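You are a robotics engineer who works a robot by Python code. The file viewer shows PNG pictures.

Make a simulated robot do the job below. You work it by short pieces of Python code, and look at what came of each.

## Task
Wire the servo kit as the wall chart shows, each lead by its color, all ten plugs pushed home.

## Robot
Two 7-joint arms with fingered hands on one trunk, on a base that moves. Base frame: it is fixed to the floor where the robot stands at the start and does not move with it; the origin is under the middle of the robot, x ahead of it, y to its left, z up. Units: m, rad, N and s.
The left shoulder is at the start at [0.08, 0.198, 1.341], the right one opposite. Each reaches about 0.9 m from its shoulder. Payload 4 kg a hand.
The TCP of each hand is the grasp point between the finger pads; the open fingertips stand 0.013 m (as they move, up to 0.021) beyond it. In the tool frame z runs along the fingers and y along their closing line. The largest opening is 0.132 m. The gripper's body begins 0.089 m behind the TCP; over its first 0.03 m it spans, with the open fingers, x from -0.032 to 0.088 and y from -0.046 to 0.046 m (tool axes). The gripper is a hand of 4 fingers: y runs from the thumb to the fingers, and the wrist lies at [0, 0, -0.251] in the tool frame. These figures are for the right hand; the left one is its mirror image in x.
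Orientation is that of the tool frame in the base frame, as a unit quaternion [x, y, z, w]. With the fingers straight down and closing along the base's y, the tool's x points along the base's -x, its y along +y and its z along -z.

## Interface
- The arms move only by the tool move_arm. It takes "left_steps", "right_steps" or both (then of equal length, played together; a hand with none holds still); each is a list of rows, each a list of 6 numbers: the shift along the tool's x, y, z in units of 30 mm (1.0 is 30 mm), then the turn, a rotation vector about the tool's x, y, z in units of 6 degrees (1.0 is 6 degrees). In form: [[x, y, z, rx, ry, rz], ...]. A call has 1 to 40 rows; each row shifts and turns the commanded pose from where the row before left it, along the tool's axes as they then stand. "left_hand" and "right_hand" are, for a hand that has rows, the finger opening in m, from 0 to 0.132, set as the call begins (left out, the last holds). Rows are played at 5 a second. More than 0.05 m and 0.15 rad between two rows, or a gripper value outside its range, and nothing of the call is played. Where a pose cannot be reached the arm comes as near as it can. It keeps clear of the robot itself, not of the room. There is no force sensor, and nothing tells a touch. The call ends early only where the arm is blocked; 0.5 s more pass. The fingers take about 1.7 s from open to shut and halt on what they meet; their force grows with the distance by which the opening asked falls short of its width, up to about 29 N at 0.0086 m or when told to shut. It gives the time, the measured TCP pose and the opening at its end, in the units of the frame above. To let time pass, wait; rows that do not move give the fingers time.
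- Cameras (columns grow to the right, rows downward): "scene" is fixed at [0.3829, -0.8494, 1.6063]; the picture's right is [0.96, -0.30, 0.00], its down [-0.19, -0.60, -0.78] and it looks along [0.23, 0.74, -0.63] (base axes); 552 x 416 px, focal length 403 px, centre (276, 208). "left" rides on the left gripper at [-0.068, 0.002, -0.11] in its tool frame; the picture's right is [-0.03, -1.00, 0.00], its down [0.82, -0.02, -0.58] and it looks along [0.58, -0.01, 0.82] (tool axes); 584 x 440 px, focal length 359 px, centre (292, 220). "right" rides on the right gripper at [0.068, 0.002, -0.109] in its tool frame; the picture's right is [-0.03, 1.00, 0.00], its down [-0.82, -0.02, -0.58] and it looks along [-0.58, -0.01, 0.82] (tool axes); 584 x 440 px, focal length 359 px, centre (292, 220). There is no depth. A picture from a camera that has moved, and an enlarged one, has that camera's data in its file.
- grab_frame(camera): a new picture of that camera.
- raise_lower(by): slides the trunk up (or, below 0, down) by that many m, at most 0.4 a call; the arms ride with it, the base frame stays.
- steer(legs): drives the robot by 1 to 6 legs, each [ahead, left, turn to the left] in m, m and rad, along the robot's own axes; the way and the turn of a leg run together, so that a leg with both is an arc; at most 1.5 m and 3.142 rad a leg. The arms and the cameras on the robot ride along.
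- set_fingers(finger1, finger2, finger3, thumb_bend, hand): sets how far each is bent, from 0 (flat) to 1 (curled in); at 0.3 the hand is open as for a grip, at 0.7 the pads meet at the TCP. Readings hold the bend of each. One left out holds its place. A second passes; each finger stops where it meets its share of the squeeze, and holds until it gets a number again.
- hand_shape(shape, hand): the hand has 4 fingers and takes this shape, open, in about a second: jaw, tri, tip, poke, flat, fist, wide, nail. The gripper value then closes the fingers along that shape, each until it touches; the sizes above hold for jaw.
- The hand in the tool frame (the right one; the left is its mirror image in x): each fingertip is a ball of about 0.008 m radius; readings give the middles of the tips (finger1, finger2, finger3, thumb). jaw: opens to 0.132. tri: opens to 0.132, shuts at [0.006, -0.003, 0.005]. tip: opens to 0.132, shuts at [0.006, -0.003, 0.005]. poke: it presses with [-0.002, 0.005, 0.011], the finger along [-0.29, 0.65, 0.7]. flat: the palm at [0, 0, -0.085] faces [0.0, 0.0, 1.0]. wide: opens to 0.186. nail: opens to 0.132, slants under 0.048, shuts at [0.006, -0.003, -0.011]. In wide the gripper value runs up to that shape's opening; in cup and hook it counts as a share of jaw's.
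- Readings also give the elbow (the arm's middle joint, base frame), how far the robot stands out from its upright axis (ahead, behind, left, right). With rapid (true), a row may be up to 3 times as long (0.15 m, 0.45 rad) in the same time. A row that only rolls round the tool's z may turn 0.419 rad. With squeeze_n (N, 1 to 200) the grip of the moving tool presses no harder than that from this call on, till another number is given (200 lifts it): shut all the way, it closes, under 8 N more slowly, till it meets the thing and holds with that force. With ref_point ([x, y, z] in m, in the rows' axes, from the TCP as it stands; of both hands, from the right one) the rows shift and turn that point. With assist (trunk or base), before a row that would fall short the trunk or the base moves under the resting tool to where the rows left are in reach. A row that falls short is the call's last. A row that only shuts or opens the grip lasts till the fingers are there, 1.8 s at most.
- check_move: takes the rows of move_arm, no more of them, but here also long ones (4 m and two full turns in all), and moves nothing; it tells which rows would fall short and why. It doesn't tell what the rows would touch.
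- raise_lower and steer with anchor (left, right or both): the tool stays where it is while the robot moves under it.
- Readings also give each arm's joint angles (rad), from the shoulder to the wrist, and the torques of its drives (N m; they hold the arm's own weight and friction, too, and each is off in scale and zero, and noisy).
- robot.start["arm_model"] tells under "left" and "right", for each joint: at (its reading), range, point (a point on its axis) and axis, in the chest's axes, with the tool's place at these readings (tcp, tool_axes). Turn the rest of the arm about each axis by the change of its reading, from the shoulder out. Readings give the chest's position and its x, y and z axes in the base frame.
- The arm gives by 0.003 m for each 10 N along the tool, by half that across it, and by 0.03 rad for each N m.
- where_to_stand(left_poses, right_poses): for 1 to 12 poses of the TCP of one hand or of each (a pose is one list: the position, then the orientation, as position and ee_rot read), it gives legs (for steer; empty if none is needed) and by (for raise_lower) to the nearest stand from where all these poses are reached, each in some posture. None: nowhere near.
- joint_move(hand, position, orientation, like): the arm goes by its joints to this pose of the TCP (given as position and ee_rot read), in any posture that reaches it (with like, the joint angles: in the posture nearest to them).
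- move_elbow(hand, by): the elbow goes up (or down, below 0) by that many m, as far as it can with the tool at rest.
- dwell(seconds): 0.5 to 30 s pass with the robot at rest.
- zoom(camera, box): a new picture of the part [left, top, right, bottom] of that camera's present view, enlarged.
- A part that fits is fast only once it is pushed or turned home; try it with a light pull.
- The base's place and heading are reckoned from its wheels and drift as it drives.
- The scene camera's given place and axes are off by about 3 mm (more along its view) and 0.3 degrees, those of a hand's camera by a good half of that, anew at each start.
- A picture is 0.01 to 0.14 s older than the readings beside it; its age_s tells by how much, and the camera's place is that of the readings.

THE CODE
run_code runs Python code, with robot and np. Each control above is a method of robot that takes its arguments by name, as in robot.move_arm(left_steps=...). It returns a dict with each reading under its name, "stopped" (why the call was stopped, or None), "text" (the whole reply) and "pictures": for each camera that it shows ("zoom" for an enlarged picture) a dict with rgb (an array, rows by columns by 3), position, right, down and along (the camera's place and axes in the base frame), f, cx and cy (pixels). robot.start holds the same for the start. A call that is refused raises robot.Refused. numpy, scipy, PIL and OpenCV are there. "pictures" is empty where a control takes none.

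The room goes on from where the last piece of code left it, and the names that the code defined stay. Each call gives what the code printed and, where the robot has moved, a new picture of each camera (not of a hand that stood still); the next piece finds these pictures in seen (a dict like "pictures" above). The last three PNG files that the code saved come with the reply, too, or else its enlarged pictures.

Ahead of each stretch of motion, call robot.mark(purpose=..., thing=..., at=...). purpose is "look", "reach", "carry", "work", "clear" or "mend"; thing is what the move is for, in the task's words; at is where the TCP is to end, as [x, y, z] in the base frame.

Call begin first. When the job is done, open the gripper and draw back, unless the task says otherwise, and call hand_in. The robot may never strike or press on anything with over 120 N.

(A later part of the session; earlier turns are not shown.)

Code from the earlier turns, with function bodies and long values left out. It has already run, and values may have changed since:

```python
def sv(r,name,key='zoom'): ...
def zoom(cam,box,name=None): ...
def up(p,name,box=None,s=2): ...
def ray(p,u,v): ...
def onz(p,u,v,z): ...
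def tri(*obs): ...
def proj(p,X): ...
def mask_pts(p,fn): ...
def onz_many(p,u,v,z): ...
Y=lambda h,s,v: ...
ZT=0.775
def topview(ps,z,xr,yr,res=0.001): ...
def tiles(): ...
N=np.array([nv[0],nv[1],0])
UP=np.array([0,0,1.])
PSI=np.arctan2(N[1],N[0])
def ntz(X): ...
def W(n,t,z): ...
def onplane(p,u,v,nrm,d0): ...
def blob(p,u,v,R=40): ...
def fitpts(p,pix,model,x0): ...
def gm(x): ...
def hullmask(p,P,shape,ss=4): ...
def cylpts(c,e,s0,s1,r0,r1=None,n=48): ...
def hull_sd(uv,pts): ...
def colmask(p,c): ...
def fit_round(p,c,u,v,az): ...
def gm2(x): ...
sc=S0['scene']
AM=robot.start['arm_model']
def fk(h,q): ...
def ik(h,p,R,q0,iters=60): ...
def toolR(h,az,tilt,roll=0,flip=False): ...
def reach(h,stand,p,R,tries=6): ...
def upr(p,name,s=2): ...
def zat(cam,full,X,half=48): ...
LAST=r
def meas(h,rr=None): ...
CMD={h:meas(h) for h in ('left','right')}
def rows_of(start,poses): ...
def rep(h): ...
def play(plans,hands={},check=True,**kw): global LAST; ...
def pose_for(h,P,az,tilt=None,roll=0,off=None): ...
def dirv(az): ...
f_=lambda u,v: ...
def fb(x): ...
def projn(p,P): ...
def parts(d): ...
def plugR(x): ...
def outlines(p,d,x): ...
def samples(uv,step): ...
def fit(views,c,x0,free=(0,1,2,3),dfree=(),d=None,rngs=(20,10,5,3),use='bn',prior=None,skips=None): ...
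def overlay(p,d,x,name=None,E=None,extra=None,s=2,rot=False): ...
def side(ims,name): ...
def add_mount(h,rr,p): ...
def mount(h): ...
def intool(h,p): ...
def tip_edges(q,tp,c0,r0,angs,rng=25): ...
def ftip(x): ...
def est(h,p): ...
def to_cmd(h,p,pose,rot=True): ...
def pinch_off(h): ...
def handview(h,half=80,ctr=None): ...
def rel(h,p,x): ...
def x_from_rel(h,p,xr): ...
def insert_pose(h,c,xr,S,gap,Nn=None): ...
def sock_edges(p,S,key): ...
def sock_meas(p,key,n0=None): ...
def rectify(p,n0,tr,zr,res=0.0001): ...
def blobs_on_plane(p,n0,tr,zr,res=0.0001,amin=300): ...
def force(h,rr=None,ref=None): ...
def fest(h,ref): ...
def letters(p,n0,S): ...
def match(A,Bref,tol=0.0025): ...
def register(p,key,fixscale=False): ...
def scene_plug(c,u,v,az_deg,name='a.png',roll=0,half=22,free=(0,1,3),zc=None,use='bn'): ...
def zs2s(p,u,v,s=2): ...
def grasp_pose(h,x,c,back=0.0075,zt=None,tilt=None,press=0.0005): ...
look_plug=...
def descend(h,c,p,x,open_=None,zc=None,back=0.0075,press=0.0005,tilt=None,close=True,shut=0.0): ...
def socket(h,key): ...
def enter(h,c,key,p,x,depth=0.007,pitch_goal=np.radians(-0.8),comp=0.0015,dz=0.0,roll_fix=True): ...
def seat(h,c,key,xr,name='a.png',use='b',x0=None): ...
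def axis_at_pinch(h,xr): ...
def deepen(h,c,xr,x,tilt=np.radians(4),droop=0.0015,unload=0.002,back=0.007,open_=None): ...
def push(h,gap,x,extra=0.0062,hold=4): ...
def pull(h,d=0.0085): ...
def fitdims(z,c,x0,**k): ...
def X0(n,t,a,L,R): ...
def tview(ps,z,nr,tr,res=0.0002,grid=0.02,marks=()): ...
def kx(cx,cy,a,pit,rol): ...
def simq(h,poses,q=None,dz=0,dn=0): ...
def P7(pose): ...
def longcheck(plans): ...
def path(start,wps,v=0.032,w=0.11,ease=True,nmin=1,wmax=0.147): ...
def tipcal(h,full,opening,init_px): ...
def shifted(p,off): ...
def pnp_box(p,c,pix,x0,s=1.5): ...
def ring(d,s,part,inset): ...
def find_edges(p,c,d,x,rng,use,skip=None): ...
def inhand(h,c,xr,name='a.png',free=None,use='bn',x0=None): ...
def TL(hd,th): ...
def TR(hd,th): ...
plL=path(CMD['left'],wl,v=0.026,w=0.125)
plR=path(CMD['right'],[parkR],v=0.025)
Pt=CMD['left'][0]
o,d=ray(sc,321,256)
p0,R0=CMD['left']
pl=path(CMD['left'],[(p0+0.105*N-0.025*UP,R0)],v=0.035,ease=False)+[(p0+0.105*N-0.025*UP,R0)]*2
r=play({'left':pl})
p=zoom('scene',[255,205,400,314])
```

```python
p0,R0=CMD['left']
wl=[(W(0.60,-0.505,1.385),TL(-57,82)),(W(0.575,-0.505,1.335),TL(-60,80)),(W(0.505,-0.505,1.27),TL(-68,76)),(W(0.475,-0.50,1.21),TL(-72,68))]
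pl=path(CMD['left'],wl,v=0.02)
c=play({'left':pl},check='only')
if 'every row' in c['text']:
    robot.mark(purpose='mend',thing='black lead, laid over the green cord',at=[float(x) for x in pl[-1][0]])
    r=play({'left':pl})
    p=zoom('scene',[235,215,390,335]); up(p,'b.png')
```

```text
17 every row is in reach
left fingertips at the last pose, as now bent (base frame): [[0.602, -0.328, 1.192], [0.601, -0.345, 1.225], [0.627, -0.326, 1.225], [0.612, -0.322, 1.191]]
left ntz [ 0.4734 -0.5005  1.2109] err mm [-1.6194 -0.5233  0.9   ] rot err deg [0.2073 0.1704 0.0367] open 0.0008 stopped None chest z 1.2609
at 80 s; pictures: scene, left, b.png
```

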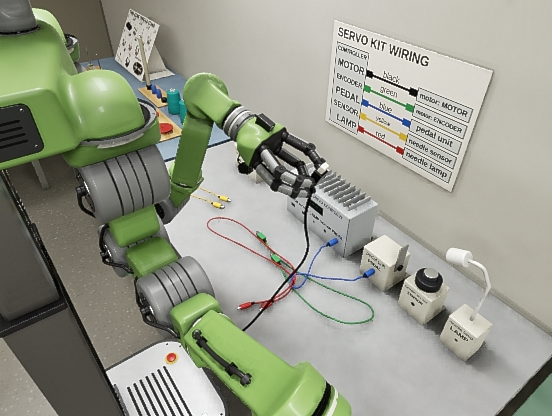

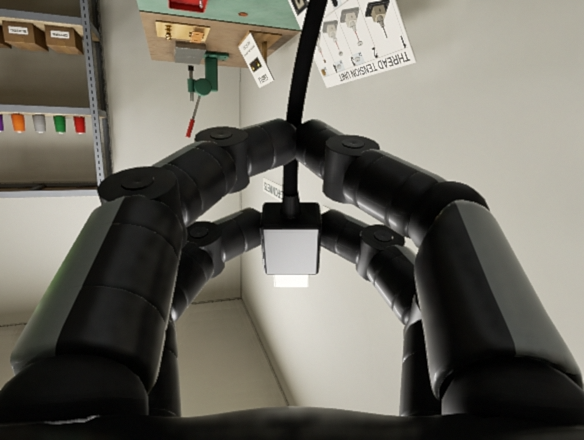

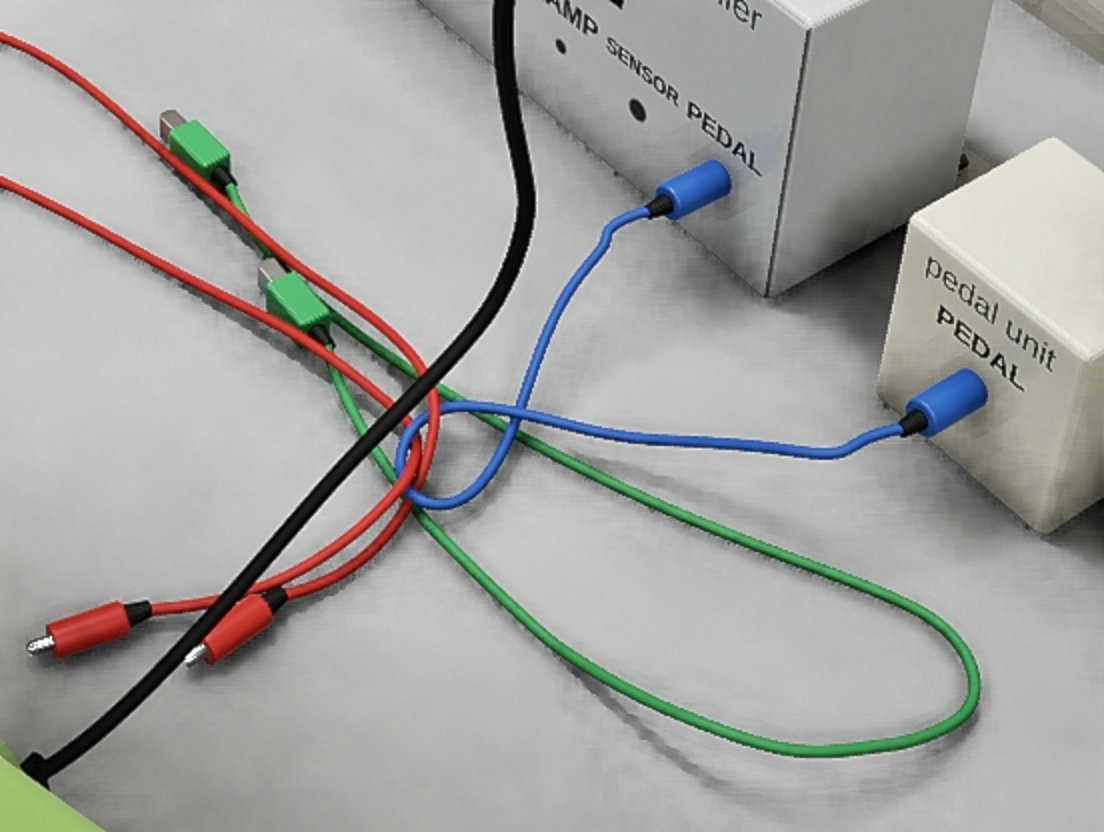

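```python
f=robot.grab_frame(camera='scene')['pictures']['scene']; up(f,'a.png',s=1.5)
p=zoom('scene',[215,280,300,345]); up(p,'b.png')
for z in (0.70,0.75,0.785,0.82,0.86): X=onz(sc,240,327,z); print(z,ntz(X),np.linalg.norm(X-CMD['left'][0]))
```

```text
0.7 [ 0.3836 -0.3625  0.7   ] 0.5360556270167813
0.75 [ 0.3678 -0.3936  0.75  ] 0.48416170533566383
0.785 [ 0.3567 -0.4154  0.785 ] 0.449198825544338
0.82 [ 0.3456 -0.4372  0.82  ] 0.4156832063864848
0.86 [ 0.3329 -0.4621  0.86  ] 0.3796430549511168
at 81 s; pictures: a.png, b.png
```

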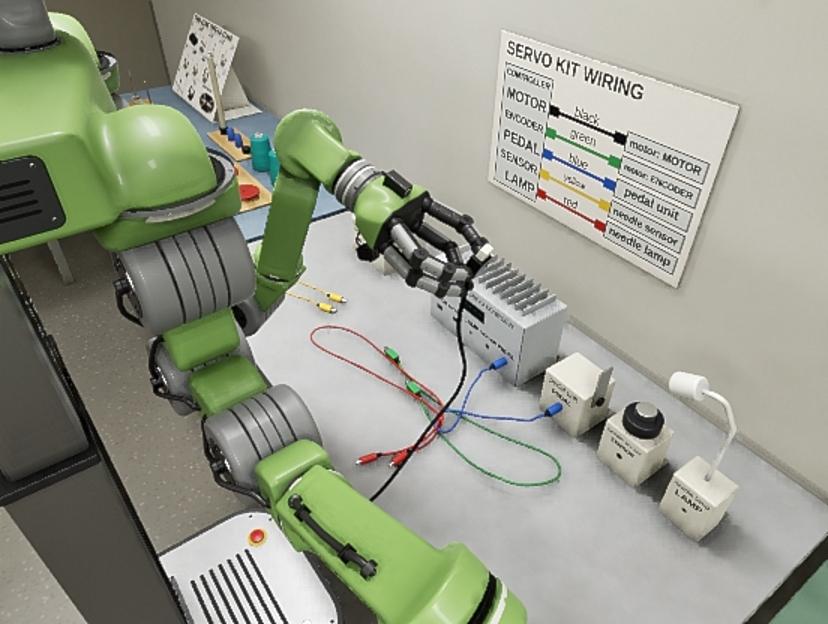

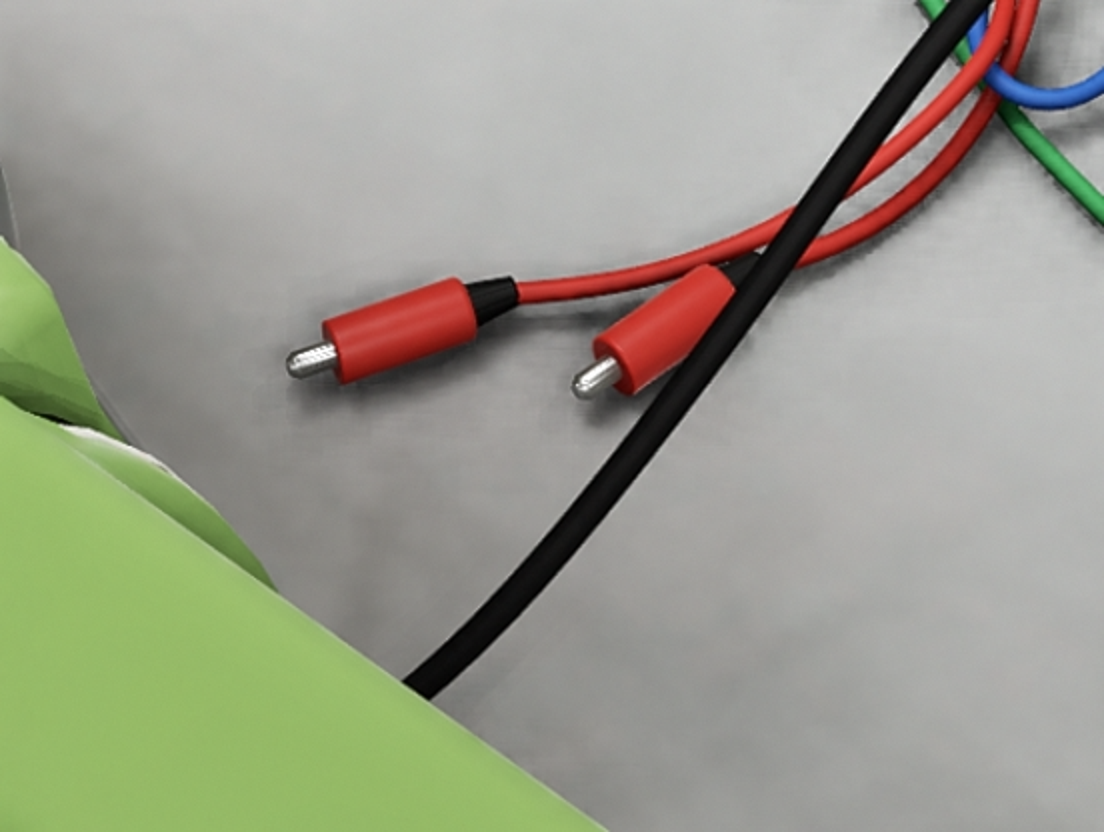

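```python
wlA=[(W(0.44,-0.485,1.28),TL(-85,72)),(W(0.45,-0.47,1.39),TL(-85,80)),(W(0.54,-0.36,1.45),TL(-65,82)),(W(0.62,-0.10,1.45),TL(-50,80)),(W(0.635,0.15,1.44),TL(-35,78)),(W(0.635,0.27,1.41),TL(-25,76))]
plA=path(CMD['left'],wlA,v=0.034)
print(len(plA)); longcheck({'left':plA}); print(simq('left',plA)[::4].round(2))
```

```text
34
left hand would fall short: row 4, 7, 8, 19, 20, 21, 22, 23, 24, 25, 26, 27, 28, 29, 30, 31, 32, 33 (row 4: joint 5 at its end (1 is at the shoulder); short by 0.018 m and 0.052 rad; another posture of the arm reaches the last pose; with assist the robot looks for a place from which the rows are in reach)
[[ -0.96   0.39   0.56   1.88   2.81   2.01   0.8    0.  ]
 [ -0.89   1.01  -0.21   2.31   2.84   2.34   0.68   9.59]
 [ -0.83   1.23  -0.21   2.26   2.84   2.37   0.75   7.29]
 [ -0.55   1.32  -0.17   2.28   2.76   2.54   0.73   0.01]
 [ -0.17   1.39  -0.21   2.35   2.84   2.73   0.69  14.87]
 [  0.2    1.56  -0.39   2.43   2.84   2.84   0.58  59.39]
 [  0.52   1.61  -0.39   2.34   2.84   2.84   0.43 109.48]
 [  0.76   1.63  -0.39   2.18   2.84   2.84   0.24 132.2 ]
 [  0.9    1.59  -0.39   2.06   2.84   2.84   0.1  125.02]]
at 81 s; pictures: scene
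```

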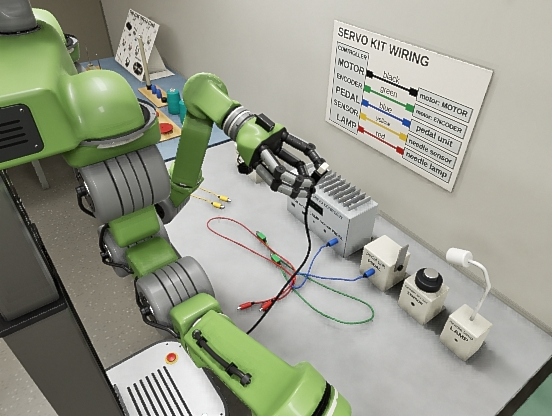

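```python
def margins(h,Q):
    lo,hi=np.array(AM[h]['range']).T; return np.minimum(Q[:,:7]-lo,hi-Q[:,:7]).min(0).round(2),Q[:,7].max().round(1)
st=(CMD['left'][0]+0.16*UP,CMD['left'][1])
for wlA in ([(W(0.52,-0.43,1.43),TL(-60,74)),(W(0.62,-0.25,1.44),TL(-40,78)),(W(0.655,-0.02,1.44),TL(-15,80)),(W(0.65,0.16,1.43),TL(5,80)),(W(0.64,0.27,1.40),TL(10,76))],
            [(W(0.52,-0.43,1.43),TL(-70,70)),(W(0.62,-0.25,1.44),TL(-60,70)),(W(0.645,-0.02,1.44),TL(-55,70)),(W(0.64,0.16,1.43),TL(-45,70)),(W(0.64,0.27,1.40),TL(-40,68))],
            [(W(0.52,-0.43,1.43),TL(-70,75)),(W(0.62,-0.25,1.44),TL(-60,85)),(W(0.645,-0.02,1.44),TL(-55,88)),(W(0.64,0.16,1.43),TL(-45,88)),(W(0.64,0.27,1.40),TL(-40,80))]):
    wlB=[(W(0.64,0.25,1.33),TL(-25,68)),(W(0.635,0.18,1.24),TL(-40,55)),(W(0.63,0.08,1.13),TL(-55,38)),(W(0.62,-0.03,1.01),TL(-62,20)),(W(0.615,-0.11,0.90),TL(-45,8))]
    pl=path(st,wlA+wlB,v=0.034); Q=simq('left',pl,dz=0.16); print(len(pl),margins('left',Q)); print(Q[::5].round(2))
```

```text
54 (array([0.91, 1.06, 0.24, 0.02, 0.02, 0.02, 2.16]), np.float64(83.8))
[[-0.96  0.38  0.56  1.88  2.74  1.99  0.83  0.  ]
 [-0.84  0.35  0.66  1.98  2.61  2.08  0.84  0.  ]
 [-0.55  0.29  0.69  2.08  2.65  2.12  0.82  0.01]
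 [-0.21  0.2   0.72  2.2   2.69  2.17  0.81  0.01]
 [ 0.22  0.18  0.7   2.26  2.8   2.17  0.81  0.01]
 [ 0.64  0.65 -0.03  2.55  2.84  2.26  0.76  6.04]
 [ 0.82  0.74  0.03  2.29  2.84  2.68  0.31 57.47]
 [ 0.84  0.66 -0.02  2.02  2.84  2.84 -0.46 71.58]
 [ 0.54 -0.01  0.78  1.53  2.68  2.84 -0.7   0.03]
 [ 0.18 -0.09  0.64  1.6   2.52  2.59 -0.51  0.01]
 [-0.13 -0.03  0.41  1.57  2.5   2.25  0.02  0.01]]
50 (array([0.89, 0.85, 0.02, 0.04, 0.02, 0.02, 2.2 ]), np.float64(196.5))
[[ -0.94   0.39   0.56   1.87   2.77   2.02   0.8    0.  ]
 [ -0.7    0.44   0.65   1.89   2.84   2.22   0.7    0.11]
 [ -0.35   0.96  -0.21   2.41   2.84   2.55   0.55   8.47]
 [  0.06   1.12  -0.37   2.51   2.84   2.84   0.31  42.27]
 [  0.55   1.23  -0.37   2.35   2.84   2.84  -0.1  163.44]
 [  0.92   1.29  -0.42   1.98   2.84   2.84  -0.54 173.35]
 [  0.88   0.94  -0.42   2.24   2.84   2.84  -0.33  81.2 ]
 [  0.63   0.63  -0.43   2.25   2.82   2.84  -0.56  15.1 ]
 [  0.26   0.48  -0.43   2.24   2.4    2.84  -0.69   6.18]
 [ -0.07   0.39  -0.4    2.07   2.44   2.42  -0.16   0.01]]
51 (array([0.85, 0.95, 0.02, 0.02, 0.02, 0.02, 2.19]), np.float64(230.0))
[[ -0.94   0.38   0.56   1.88   2.79   1.99   0.81   0.  ]
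 [ -0.71   0.84  -0.21   2.43   2.84   2.19   0.76   6.59]
 [ -0.43   0.88  -0.26   2.55   2.84   2.33   0.72  42.92]
 [ -0.06   0.85  -0.07   2.55   2.84   2.61   0.6   83.57]
 [  0.41   1.07  -0.23   2.54   2.84   2.84   0.33 137.87]
 [  0.94   1.21  -0.25   1.98   2.84   2.84  -0.46 230.01]
 [  0.89   0.91  -0.26   2.18   2.84   2.84  -0.22  81.27]
 [  0.69   0.67  -0.43   2.24   2.84   2.84  -0.51  18.85]
 [  0.33   0.5   -0.43   2.25   2.48   2.84  -0.69  11.18]
 [ -0.02   0.4   -0.4    2.11   2.42   2.51  -0.3    0.02]
 [ -0.26   0.41  -0.43   1.86   2.47   2.15   0.31   0.  ]]
at 81 s; pictures: none, as the robot has not moved
```

```python
def best_ori(h,p,q,dz,hds,ths,pref=None):
    pc=np.array(LAST['chest position'])+dz*UP;Rc=np.array(LAST['chest axes']).T; lo,hi=np.array(AM[h]['range']).T; out=[]
    for hd in hds:
        for th in ths:
            qq,e=ik(h,Rc.T@(p-pc),Rc.T@toolR(h,PSI+np.radians(hd),np.radians(th)),q,iters=40)
            if e<1e-3: out.append((round(float(np.minimum(qq-lo,hi-qq).min()),2),hd,th,qq.round(2)))
    out.sort(key=lambda a:-a[0]); return out
q=np.array([0.22,0.18,0.7,2.26,2.7,2.17,0.81])
for P in [(0.655,0.0,1.43),(0.655,0.16,1.43),(0.65,0.30,1.40),(0.65,0.28,1.32),(0.645,0.19,1.23),(0.64,0.09,1.12)]:
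    o=best_ori('left',W(*P),q,0.16,range(-30,71,15),(30,45,60,75)); print(P,[(a,b,c) for a,b,c,d in o if a>0.08][:14])
```

```text
(0.655, 0.0, 1.43) [(0.67, 45, 75), (0.64, 30, 75), (0.54, 60, 75), (0.49, 15, 75), (0.4, 0, 75), (0.28, 30, 60), (0.24, 45, 60), (0.23, 15, 60), (0.13, 0, 60), (0.1, -15, 75)]
(0.655, 0.16, 1.43) [(0.72, 60, 75), (0.63, 45, 75), (0.5, 30, 75), (0.43, 15, 75), (0.32, 45, 60), (0.31, 60, 60), (0.25, 30, 60), (0.16, 15, 60), (0.13, 0, 60)]
(0.65, 0.3, 1.4) [(0.68, 60, 75), (0.54, 45, 75), (0.5, 60, 60), (0.47, 45, 60), (0.42, 30, 60), (0.3, 30, 75), (0.22, 15, 60), (0.15, 60, 45), (0.14, 45, 45), (0.11, 30, 45)]
(0.65, 0.28, 1.32) [(0.64, 45, 60), (0.63, 60, 60), (0.53, 60, 75), (0.49, 30, 60), (0.37, 45, 75), (0.26, 45, 45), (0.24, 30, 45), (0.24, 60, 45), (0.22, 30, 75), (0.2, 15, 45), (0.13, 0, 45), (0.12, 15, 60)]
(0.645, 0.19, 1.23) [(0.61, 60, 60), (0.47, 60, 75), (0.43, 30, 45), (0.43, 45, 60), (0.42, 15, 45), (0.4, 45, 45), (0.3, 30, 60), (0.3, 60, 45), (0.28, 0, 45), (0.27, 45, 75), (0.17, 15, 60), (0.15, 30, 75), (0.12, -15, 45)]
(0.64, 0.09, 1.12) [(0.63, 60, 60), (0.56, 45, 45), (0.46, 60, 75), (0.43, 60, 45), (0.42, 30, 45), (0.42, 45, 60), (0.41, 45, 75), (0.39, 0, 30), (0.39, 15, 30), (0.35, 30, 30), (0.34, 15, 45), (0.33, -15, 30), (0.26, 30, 60), (0.25, 30, 75)]
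at 81 s; pictures: none, as the robot has not moved
```

```python
robot.mark(purpose='carry',thing='black lead',at=[float(x) for x in CMD['left'][0]+0.16*UP])
def trunk(by,**k):
    global LAST
    before={h:meas(h) for h in CMD}; LAST=robot.raise_lower(by=by,**k)
    for h in CMD:
        p,R=meas(h); CMD[h]=(CMD[h][0]+(p-before[h][0])[2]*UP,CMD[h][1]); rep(h)
    return LAST
r=trunk(0.16); print(r['left_joint angles'],r['left_joint torques'])
wlA=[(W(0.50,-0.46,1.43),TL(-58,74)),(W(0.62,-0.25,1.45),TL(-25,76)),(W(0.655,0.0,1.45),TL(10,72)),(W(0.66,0.17,1.44),TL(25,68)),(W(0.66,0.30,1.41),TL(35,62))]
plA=path(CMD['left'],wlA,v=0.032); c=play({'left':plA},check='only')
```

```text
left ntz [ 0.4741 -0.5008  1.3703] err mm [-0.8601 -0.7749  0.9   ] rot err deg [0.2073 0.1704 0.0367] open 0.0008 stopped None chest z 1.4195
right ntz [ 0.2187 -0.7994  1.1299] err mm [-1.2632  0.6084  1.    ] rot err deg [ 0.051  -0.1539 -0.0168] open 0.0284 stopped None chest z 1.4195
[-0.977, 0.387, 0.531, 1.873, 2.761, 1.976, 0.826] [-0.09, 9.89, 10.01, 3.64, 0.29, -0.85, 0.04]
32 every row is in reach
left fingertips at the last pose, as now bent (base frame): [[0.533, 0.485, 1.393], [0.552, 0.492, 1.425], [0.526, 0.511, 1.425], [0.524, 0.493, 1.392]]
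at 83 s; pictures: scene, right, left
```

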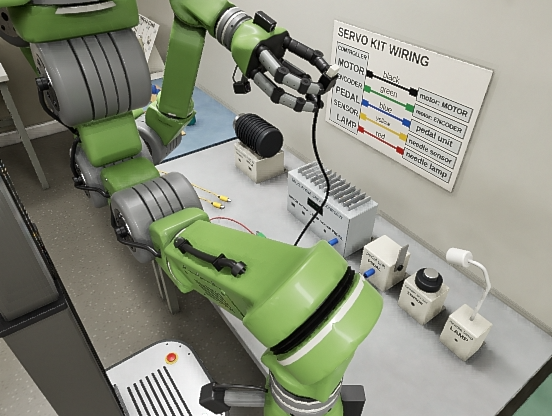

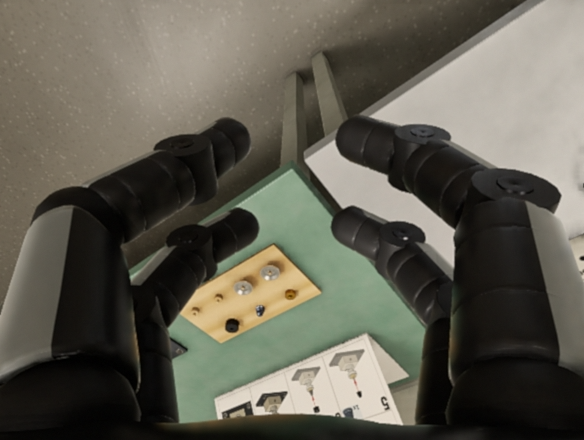

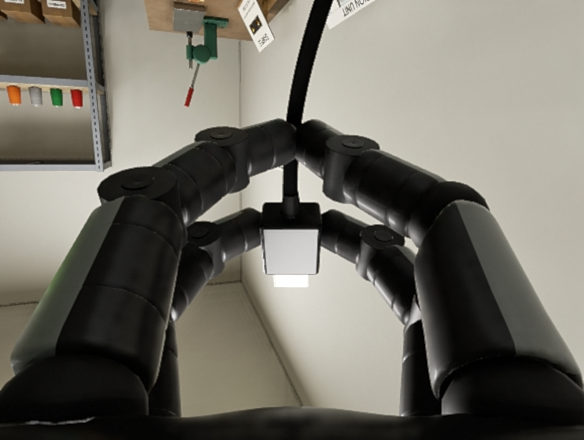

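```python
plR=path(CMD['right'],[(W(0.20,-0.76,0.97),TR(-35,0))],v=0.02)
c=play({'left':plA,'right':plR},check='only')
if 'every row' in c['text']:
    robot.mark(purpose='carry',thing='black lead',at=[float(x) for x in plA[-1][0]])
    r=play({'left':plA+[plA[-1]]*3,'right':plR})
    p=zoom('scene',[140,90,390,340]); up(p,'b.png')
```

```text
32 every row is in reach
left fingertips at the last pose, as now bent (base frame): [[0.533, 0.485, 1.393], [0.552, 0.492, 1.425], [0.526, 0.511, 1.425], [0.524, 0.493, 1.392]]
right fingertips at the last pose, as now bent (base frame): [[0.416, -0.632, 0.966], [0.451, -0.642, 0.966], [0.438, -0.685, 0.966], [0.404, -0.674, 0.966]]
left ntz [0.6584 0.3003 1.413 ] err mm [-1.5986  0.331   3.    ] rot err deg [ 0.0139  0.0874 -0.1083] open 0.0006 stopped None chest z 1.4207
right ntz [ 0.1987 -0.7583  0.9721] err mm [-1.2571  1.6832  2.1   ] rot err deg [-0.0515 -0.1024 -0.0168] open 0.0284 stopped None chest z 1.4207
at 94 s; pictures: scene, right, left, b.png
```

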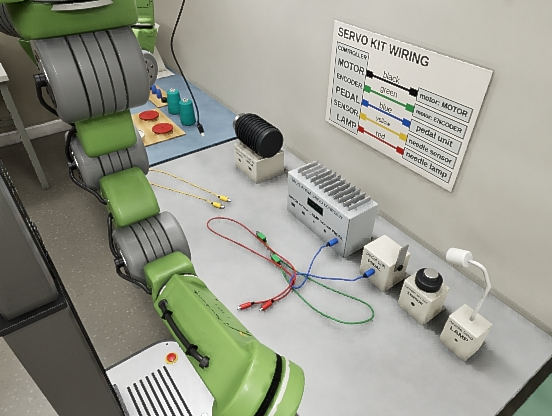

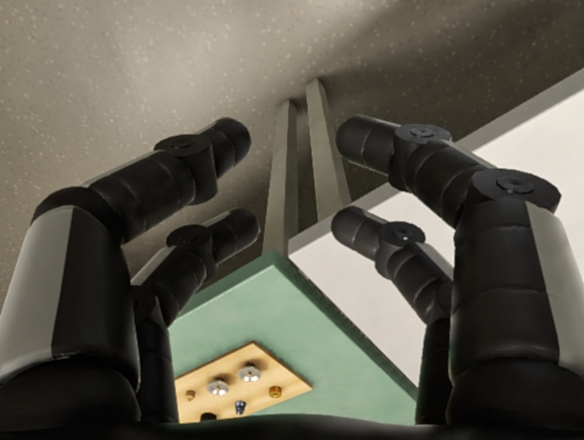

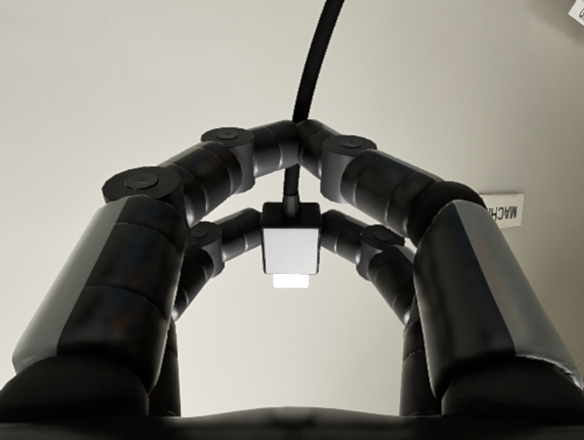

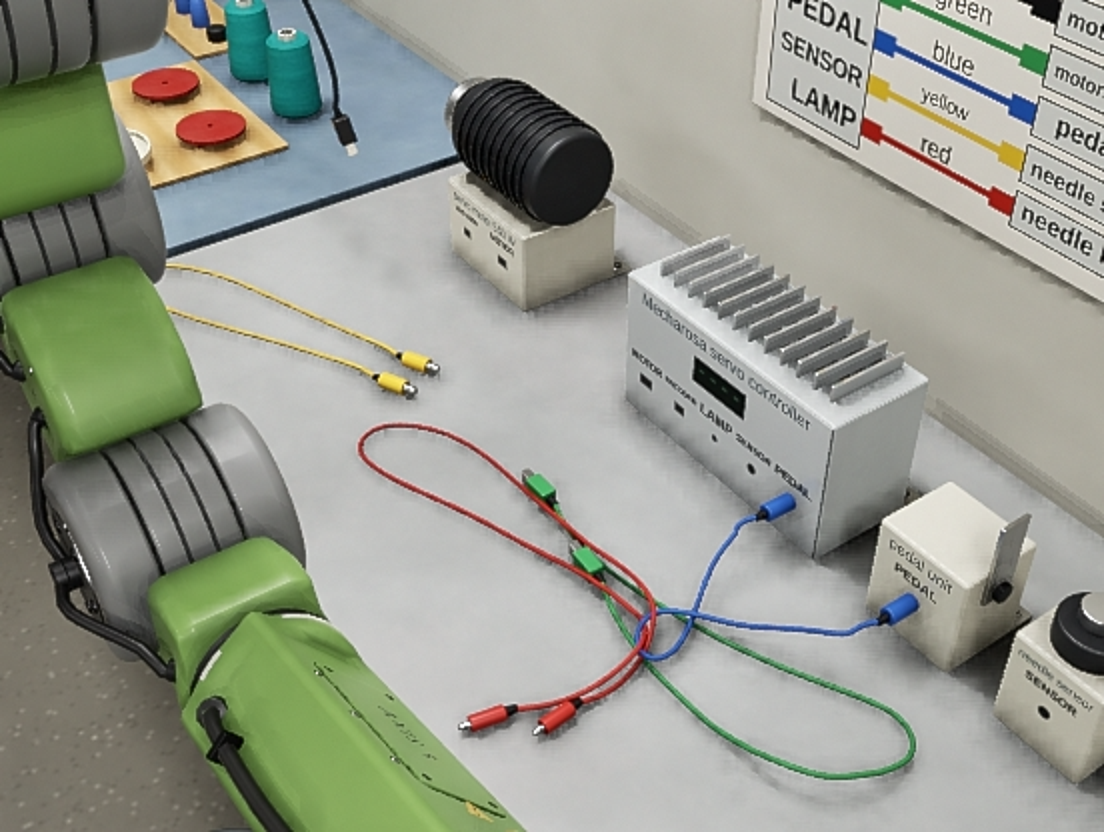

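```python
pp=p; u,v=zs2s(pp,352,150)
for z in (0.85,0.87,0.89,0.91): X=onz(sc,u,v,z); print(z,ntz(X),np.linalg.norm(X-CMD['left'][0]))
print('shadow',ntz(onz(pp,355/2,240/2,ZT)))
wlB=[(W(0.645,0.30,1.33),TL(32,58)),(W(0.645,0.24,1.255),TL(20,48)),(W(0.65,0.15,1.17),TL(5,38)),(W(0.65,0.05,1.07),TL(-10,26))]
plB=path(CMD['left'],wlB,v=0.028); c=play({'left':plB},check='only')
```

```text
0.85 [0.678  0.3571 0.85  ] 0.563190974723393
0.87 [0.6626 0.3232 0.87  ] 0.5405025639480264
0.89 [0.6472 0.2892 0.89  ] 0.5202696398080684
0.91 [0.6318 0.2553 0.91  ] 0.5027887264296665
shadow [0.639  0.2935 0.775 ]
19 every row is in reach
left fingertips at the last pose, as now bent (base frame): [[0.587, 0.246, 1.059], [0.621, 0.237, 1.075], [0.616, 0.269, 1.075], [0.586, 0.254, 1.058]]
at 97 s; pictures: scene
```

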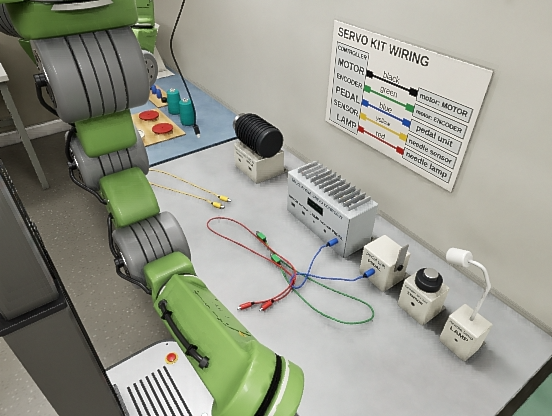

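```python
wlB=[(W(0.645,0.305,1.33),TL(32,58)),(W(0.645,0.26,1.25),TL(20,48)),(W(0.65,0.17,1.16),TL(5,38)),(W(0.65,0.06,1.06),TL(-10,26))]
plB=path(CMD['left'],wlB,v=0.026)
robot.mark(purpose='carry',thing='black lead',at=[float(x) for x in plB[-1][0]])
r=play({'left':plB})
p=zoom('scene',[150,90,320,230]); up(p,'b.png')
```

```text
left ntz [0.6496 0.0593 1.0613] err mm [-0.3807 -0.7451  1.3   ] rot err deg [-0.1169 -0.0391 -0.2391] open 0.0007 stopped None chest z 1.4213
at 102 s; pictures: scene, left, b.png
```

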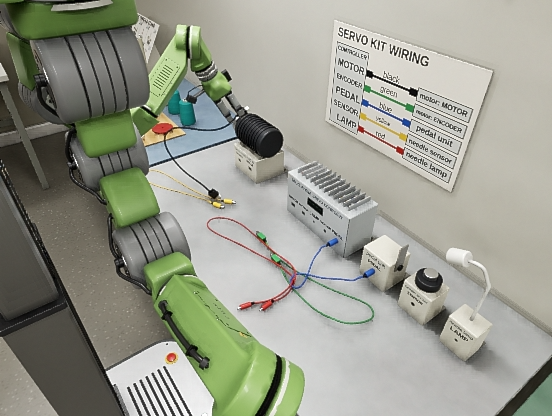

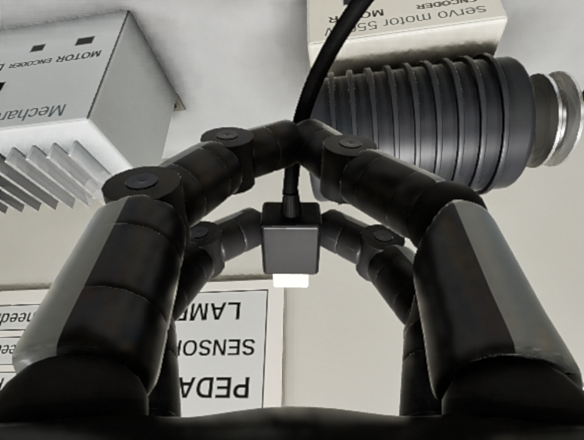

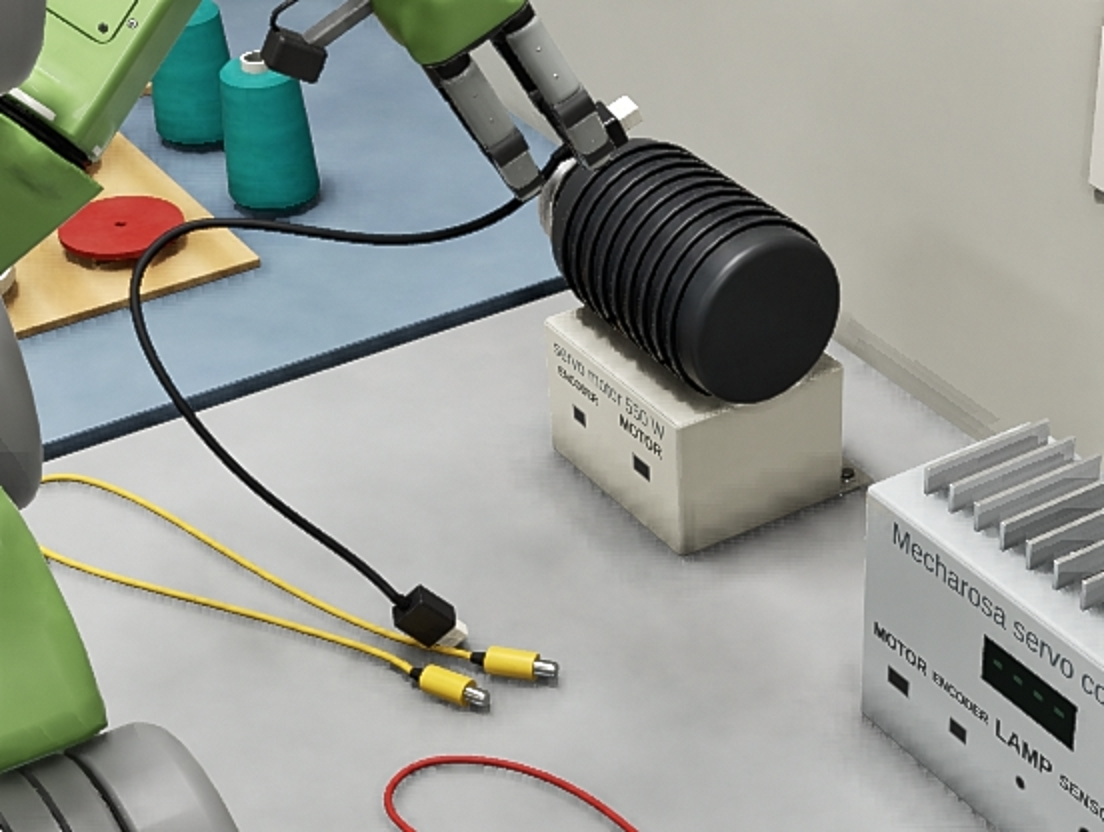

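```python
pl=path(CMD['left'],[(W(0.645,0.17,1.14),TL(10,36)),(W(0.645,0.29,1.17),TL(25,45))],v=0.028)
print(margins('left',simq('left',pl)),margins('left',simq('left',[pl[-1]]*3,dz=-0.16)))
c=play({'left':pl},check='only')
if 'every row' in c['text']:
    robot.mark(purpose='mend',thing='black lead, off the yellow lead',at=[float(x) for x in pl[-1][0]])
    r=play({'left':pl})
    p=zoom('scene',[150,90,320,230]); up(p,'b.png')
```

```text
(array([1.27, 1.08, 0.93, 0.62, 0.32, 0.49, 2.25]), np.float64(0.0)) (array([1.27, 1.44, 0.77, 0.93, 0.8 , 0.09, 2.7 ]), np.float64(0.1))
11 every row is in reach
left fingertips at the last pose, as now bent (base frame): [[0.516, 0.468, 1.155], [0.543, 0.476, 1.181], [0.521, 0.5, 1.181], [0.51, 0.475, 1.155]]
left ntz [0.6462 0.2897 1.1722] err mm [ 1.2451 -0.2838  2.2   ] rot err deg [-0.0224 -0.0655 -0.0057] open 0.0006 stopped None chest z 1.4203
at 106 s; pictures: scene, left, b.png
```

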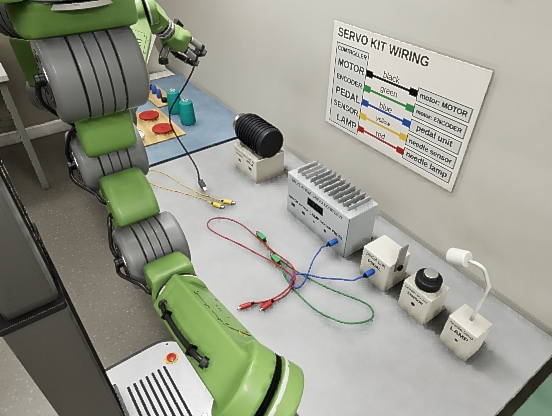

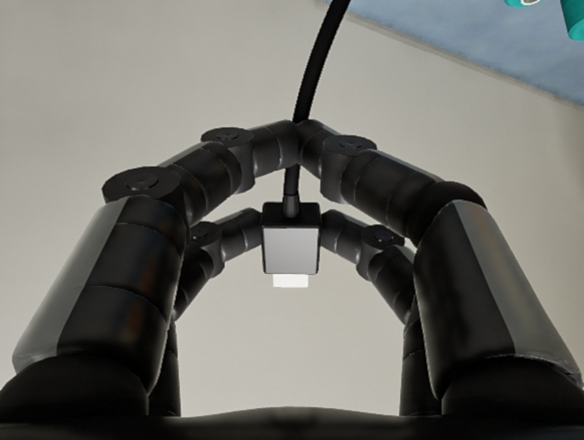

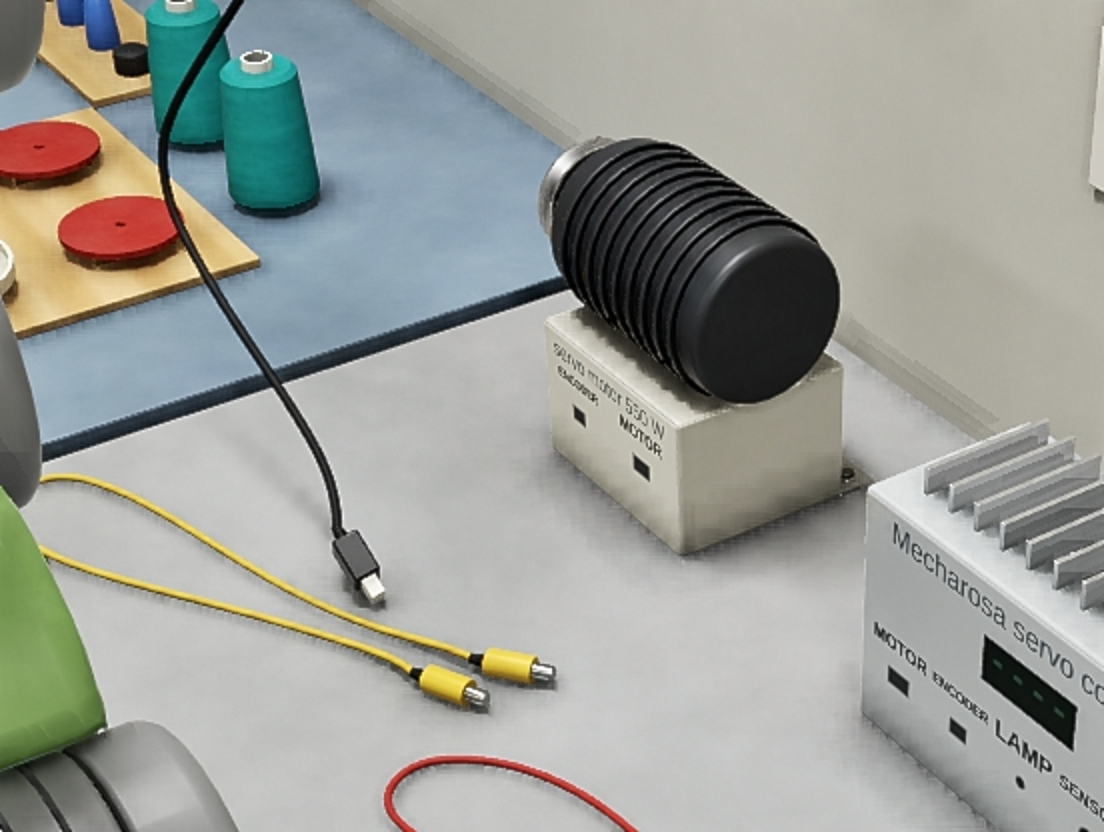

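```python
pp=p
xy2=scene_plug('y',*zs2s(pp,445,685),-64,use='b')
gy=grasp_pose('right',xy2,'y',press=-0.0025); pre=(gy[0]+0.04*UP,gy[1])
robot.mark(purpose='reach',thing='plug of the yellow lead',at=[float(x) for x in pre[0]])
r=trunk(-0.17,anchor='left'); print(r['stopped'],r['left_joint angles'])
wr=[(W(0.26,-0.76,0.90),TR(-35,0)),(W(0.50,-0.62,0.92),TR(-35,0)),(W(0.585,-0.37,0.92),TR(-40,0)),(W(0.57,-0.10,0.89),TR(-55,0)),pre]
pl=path(CMD['right'],wr,v=0.038); c=play({'right':pl},check='only'); print(margins('right',simq('right',pl+[gy])))
```

```text
y [0.5477 0.0127 0.7829] [-64.1301   0.       0.    ] 0.1199079038935622
left ntz [0.6465 0.2897 1.1736] err mm [ 1.4664 -0.2518  2.2   ] rot err deg [-0.0224 -0.0655 -0.0057] open 0.0006 stopped None chest z 1.3508
right ntz [ 0.1984 -0.7579  0.8845] err mm [-1.6374  2.1252  1.3   ] rot err deg [-0.0515 -0.1024 -0.0168] open 0.0284 stopped None chest z 1.3508
None [0.592, 0.202, 0.59, 1.888, 2.33, 2.436, 0.559]
32 every row is in reach
right fingertips at the last pose, as now bent (base frame): [[0.492, 0.244, 0.833], [0.517, 0.218, 0.833], [0.486, 0.187, 0.833], [0.461, 0.213, 0.833]]
(array([0.34, 0.8 , 0.08, 0.91, 0.29, 0.16, 0.02]), np.float64(11.9))
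at 109 s; pictures: scene, right, a.png
```

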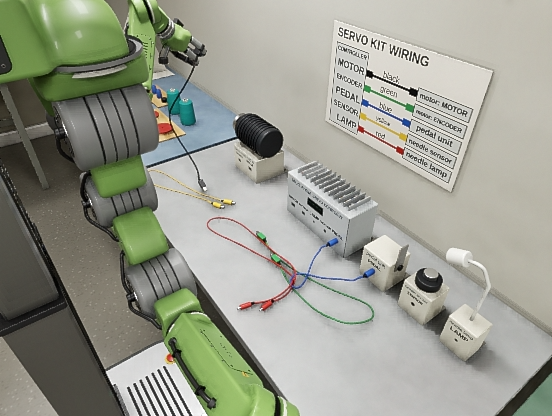

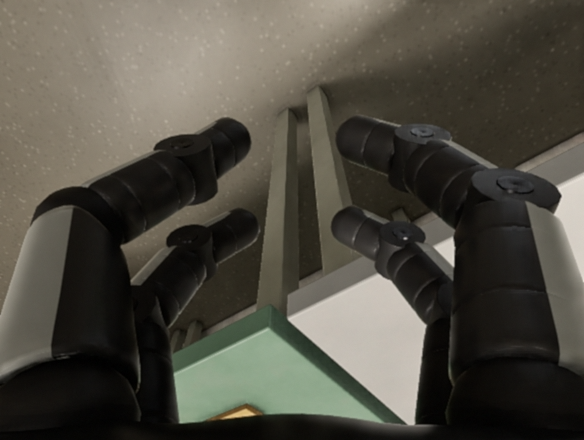

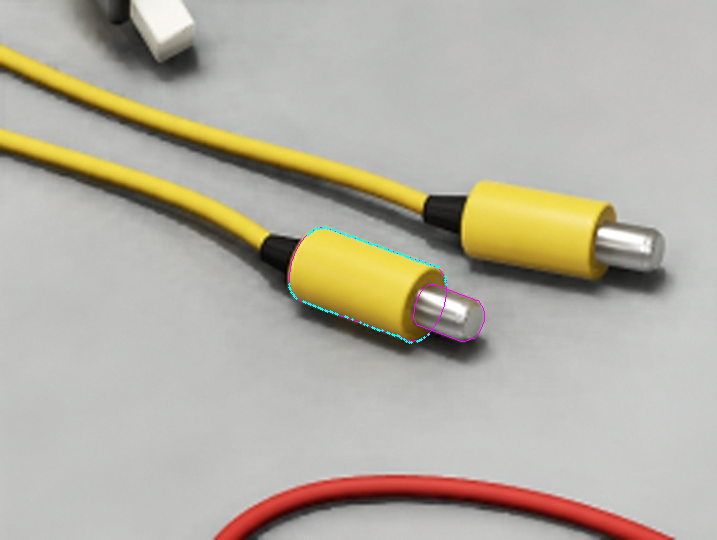

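```python
print(r['text'])
longcheck({'right':[pl[i] for i in range(0,len(pl),3)]+[pre,gy]})
for dz in (0,-0.05,-0.09): print(dz,simq('right',pl+[gy],dz=dz)[-1].round(2), simq('left',[CMD['left']]*3,dz=dz)[-1].round(2))
```

```text
clock: 109.4
left_position: [0.5225, 0.4784, 1.1736]
left_ee_rot: [0.858, 0.341, 0.356, -0.141]
left_opening: 0.0006
left_shape: jaw
left_bend: [0.72, 0.65, 0.65, 0.7]
left_fingertips: [[-0.0186, 0.0031, 0.0044], [0.0177, 0.0162, 0.0055], [0.0182, -0.0155, 0.0051], [-0.018, -0.0058, 0.0061]]
left_joint angles: [0.592, 0.202, 0.59, 1.888, 2.33, 2.436, 0.559]
left_joint torques: [-0.12, 8.29, 9.46, 4.11, 0.16, -0.59, 0.05]
left_elbow: [0.2905, 0.2235, 1.0935]
right_position: [0.4267, -0.657, 0.8845]
right_ee_rot: [0.145, 0.989, 0.0, 0.001]
right_opening: 0.0284
right_shape: tip
right_bend: [0.61, 0.62, 0.61, 0.62]
right_fingertips: [[0.0183, 0.0221, 0.0051], [-0.0176, 0.0229, 0.0047], [-0.0183, -0.0224, 0.0044], [0.0178, -0.0218, 0.0055]]
right_joint angles: [1.593, -0.351, 1.054, 1.143, 2.279, 2.339, -0.267]
right_joint torques: [0.39, 8.17, 12.3, 6.97, 0.07, 0.0, -0.05]
right_elbow: [0.3351, -0.3685, 1.0873]
right hand out of reach, approached as far as the arm can: row 1
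trunk travel left (down, up): [-0.76, 0.08]
robot x, y, heading: [0.1715, -0.1317, 0.327]
stands out: [0.566, 0.275, 0.514, 0.646]
chest position: [0.171, -0.1341, 1.3508]
chest axes: [[0.9462, 0.3234, -0.0011], [-0.3234, 0.9462, 0.0001], [0.0011, 0.0003, 1.0]]
right hand would fall short: row 13 (row 13: joint 7 at its end (1 is at the shoulder); short by 0.009 m and 0.0 rad; another posture of the arm reaches the last pose; with assist the robot looks for a place from which the rows are in reach)
0 [-0.89  0.84 -0.37  1.06  2.57  1.85  2.98 11.85] [0.59 0.21 0.58 1.89 2.34 2.42 0.56 0.02]
-0.05 [-0.9   0.67 -0.01  1.    2.46  2.03  2.92  0.05] [0.59 0.26 0.74 1.77 2.18 2.63 0.41 0.05]
-0.09 [-0.9   0.6   0.14  1.02  2.36  2.21  2.82  0.03] [0.59 0.3  0.89 1.64 2.05 2.78 0.29 0.  ]
at 109 s; pictures: scene
```

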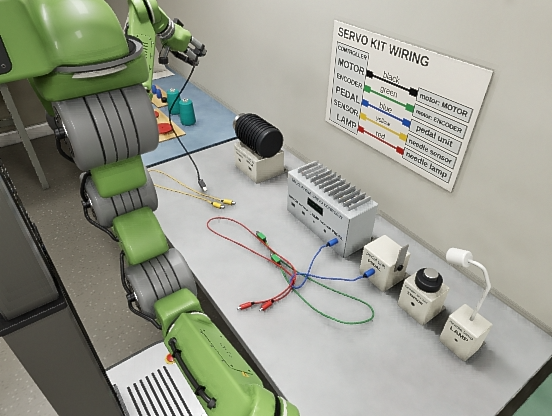

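```python
r=trunk(-0.08,anchor='left'); print([l for l in r['text'].split('\n') if 'reach' in l or 'short' in l])
CMD['right']=meas('right')
wr=[(W(0.25,-0.76,0.88),TR(-35,0)),(W(0.50,-0.62,0.92),TR(-35,0)),(W(0.585,-0.37,0.92),TR(-40,0)),(W(0.57,-0.10,0.89),TR(-55,0)),pre]
pl=path(CMD['right'],wr,v=0.038); c=play({'right':pl+[gy]},check='only')
if 'every row' in c['text']:
    r=play({'right':pl},{'right':0.026})
    pz,xy=look_plug('right','y',xy2,use='b')
```

```text
left ntz [0.6462 0.2895 1.1744] err mm [ 1.1822 -0.4737  2.2   ] rot err deg [-0.0224 -0.0655 -0.0057] open 0.0006 stopped None chest z 1.3044
right ntz [ 0.1992 -0.7594  0.8232] err mm [-0.7808  0.5772  1.3   ] rot err deg [-0.0515 -0.1024 -0.0168] open 0.0284 stopped None chest z 1.3044
['right hand out of reach, approached as far as the arm can: row 1']
34 every row is in reach
right fingertips at the last pose, as now bent (base frame): [[0.492, 0.244, 0.791], [0.518, 0.218, 0.791], [0.486, 0.188, 0.791], [0.461, 0.213, 0.791]]
right ntz [0.5324 0.0496 0.8363] err mm [-0.3071 -0.4677  0.3   ] rot err deg [ 0.0755  0.0862 -0.0002] open 0.0273 stopped None chest z 1.3062
plug [0.5524 0.0132 0.789 ] [-63.7025   0.       0.    ] rms 0.30 in tool [-44.2224   0.2989  49.5495]
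at 120 s; pictures: scene, right, a.png
```

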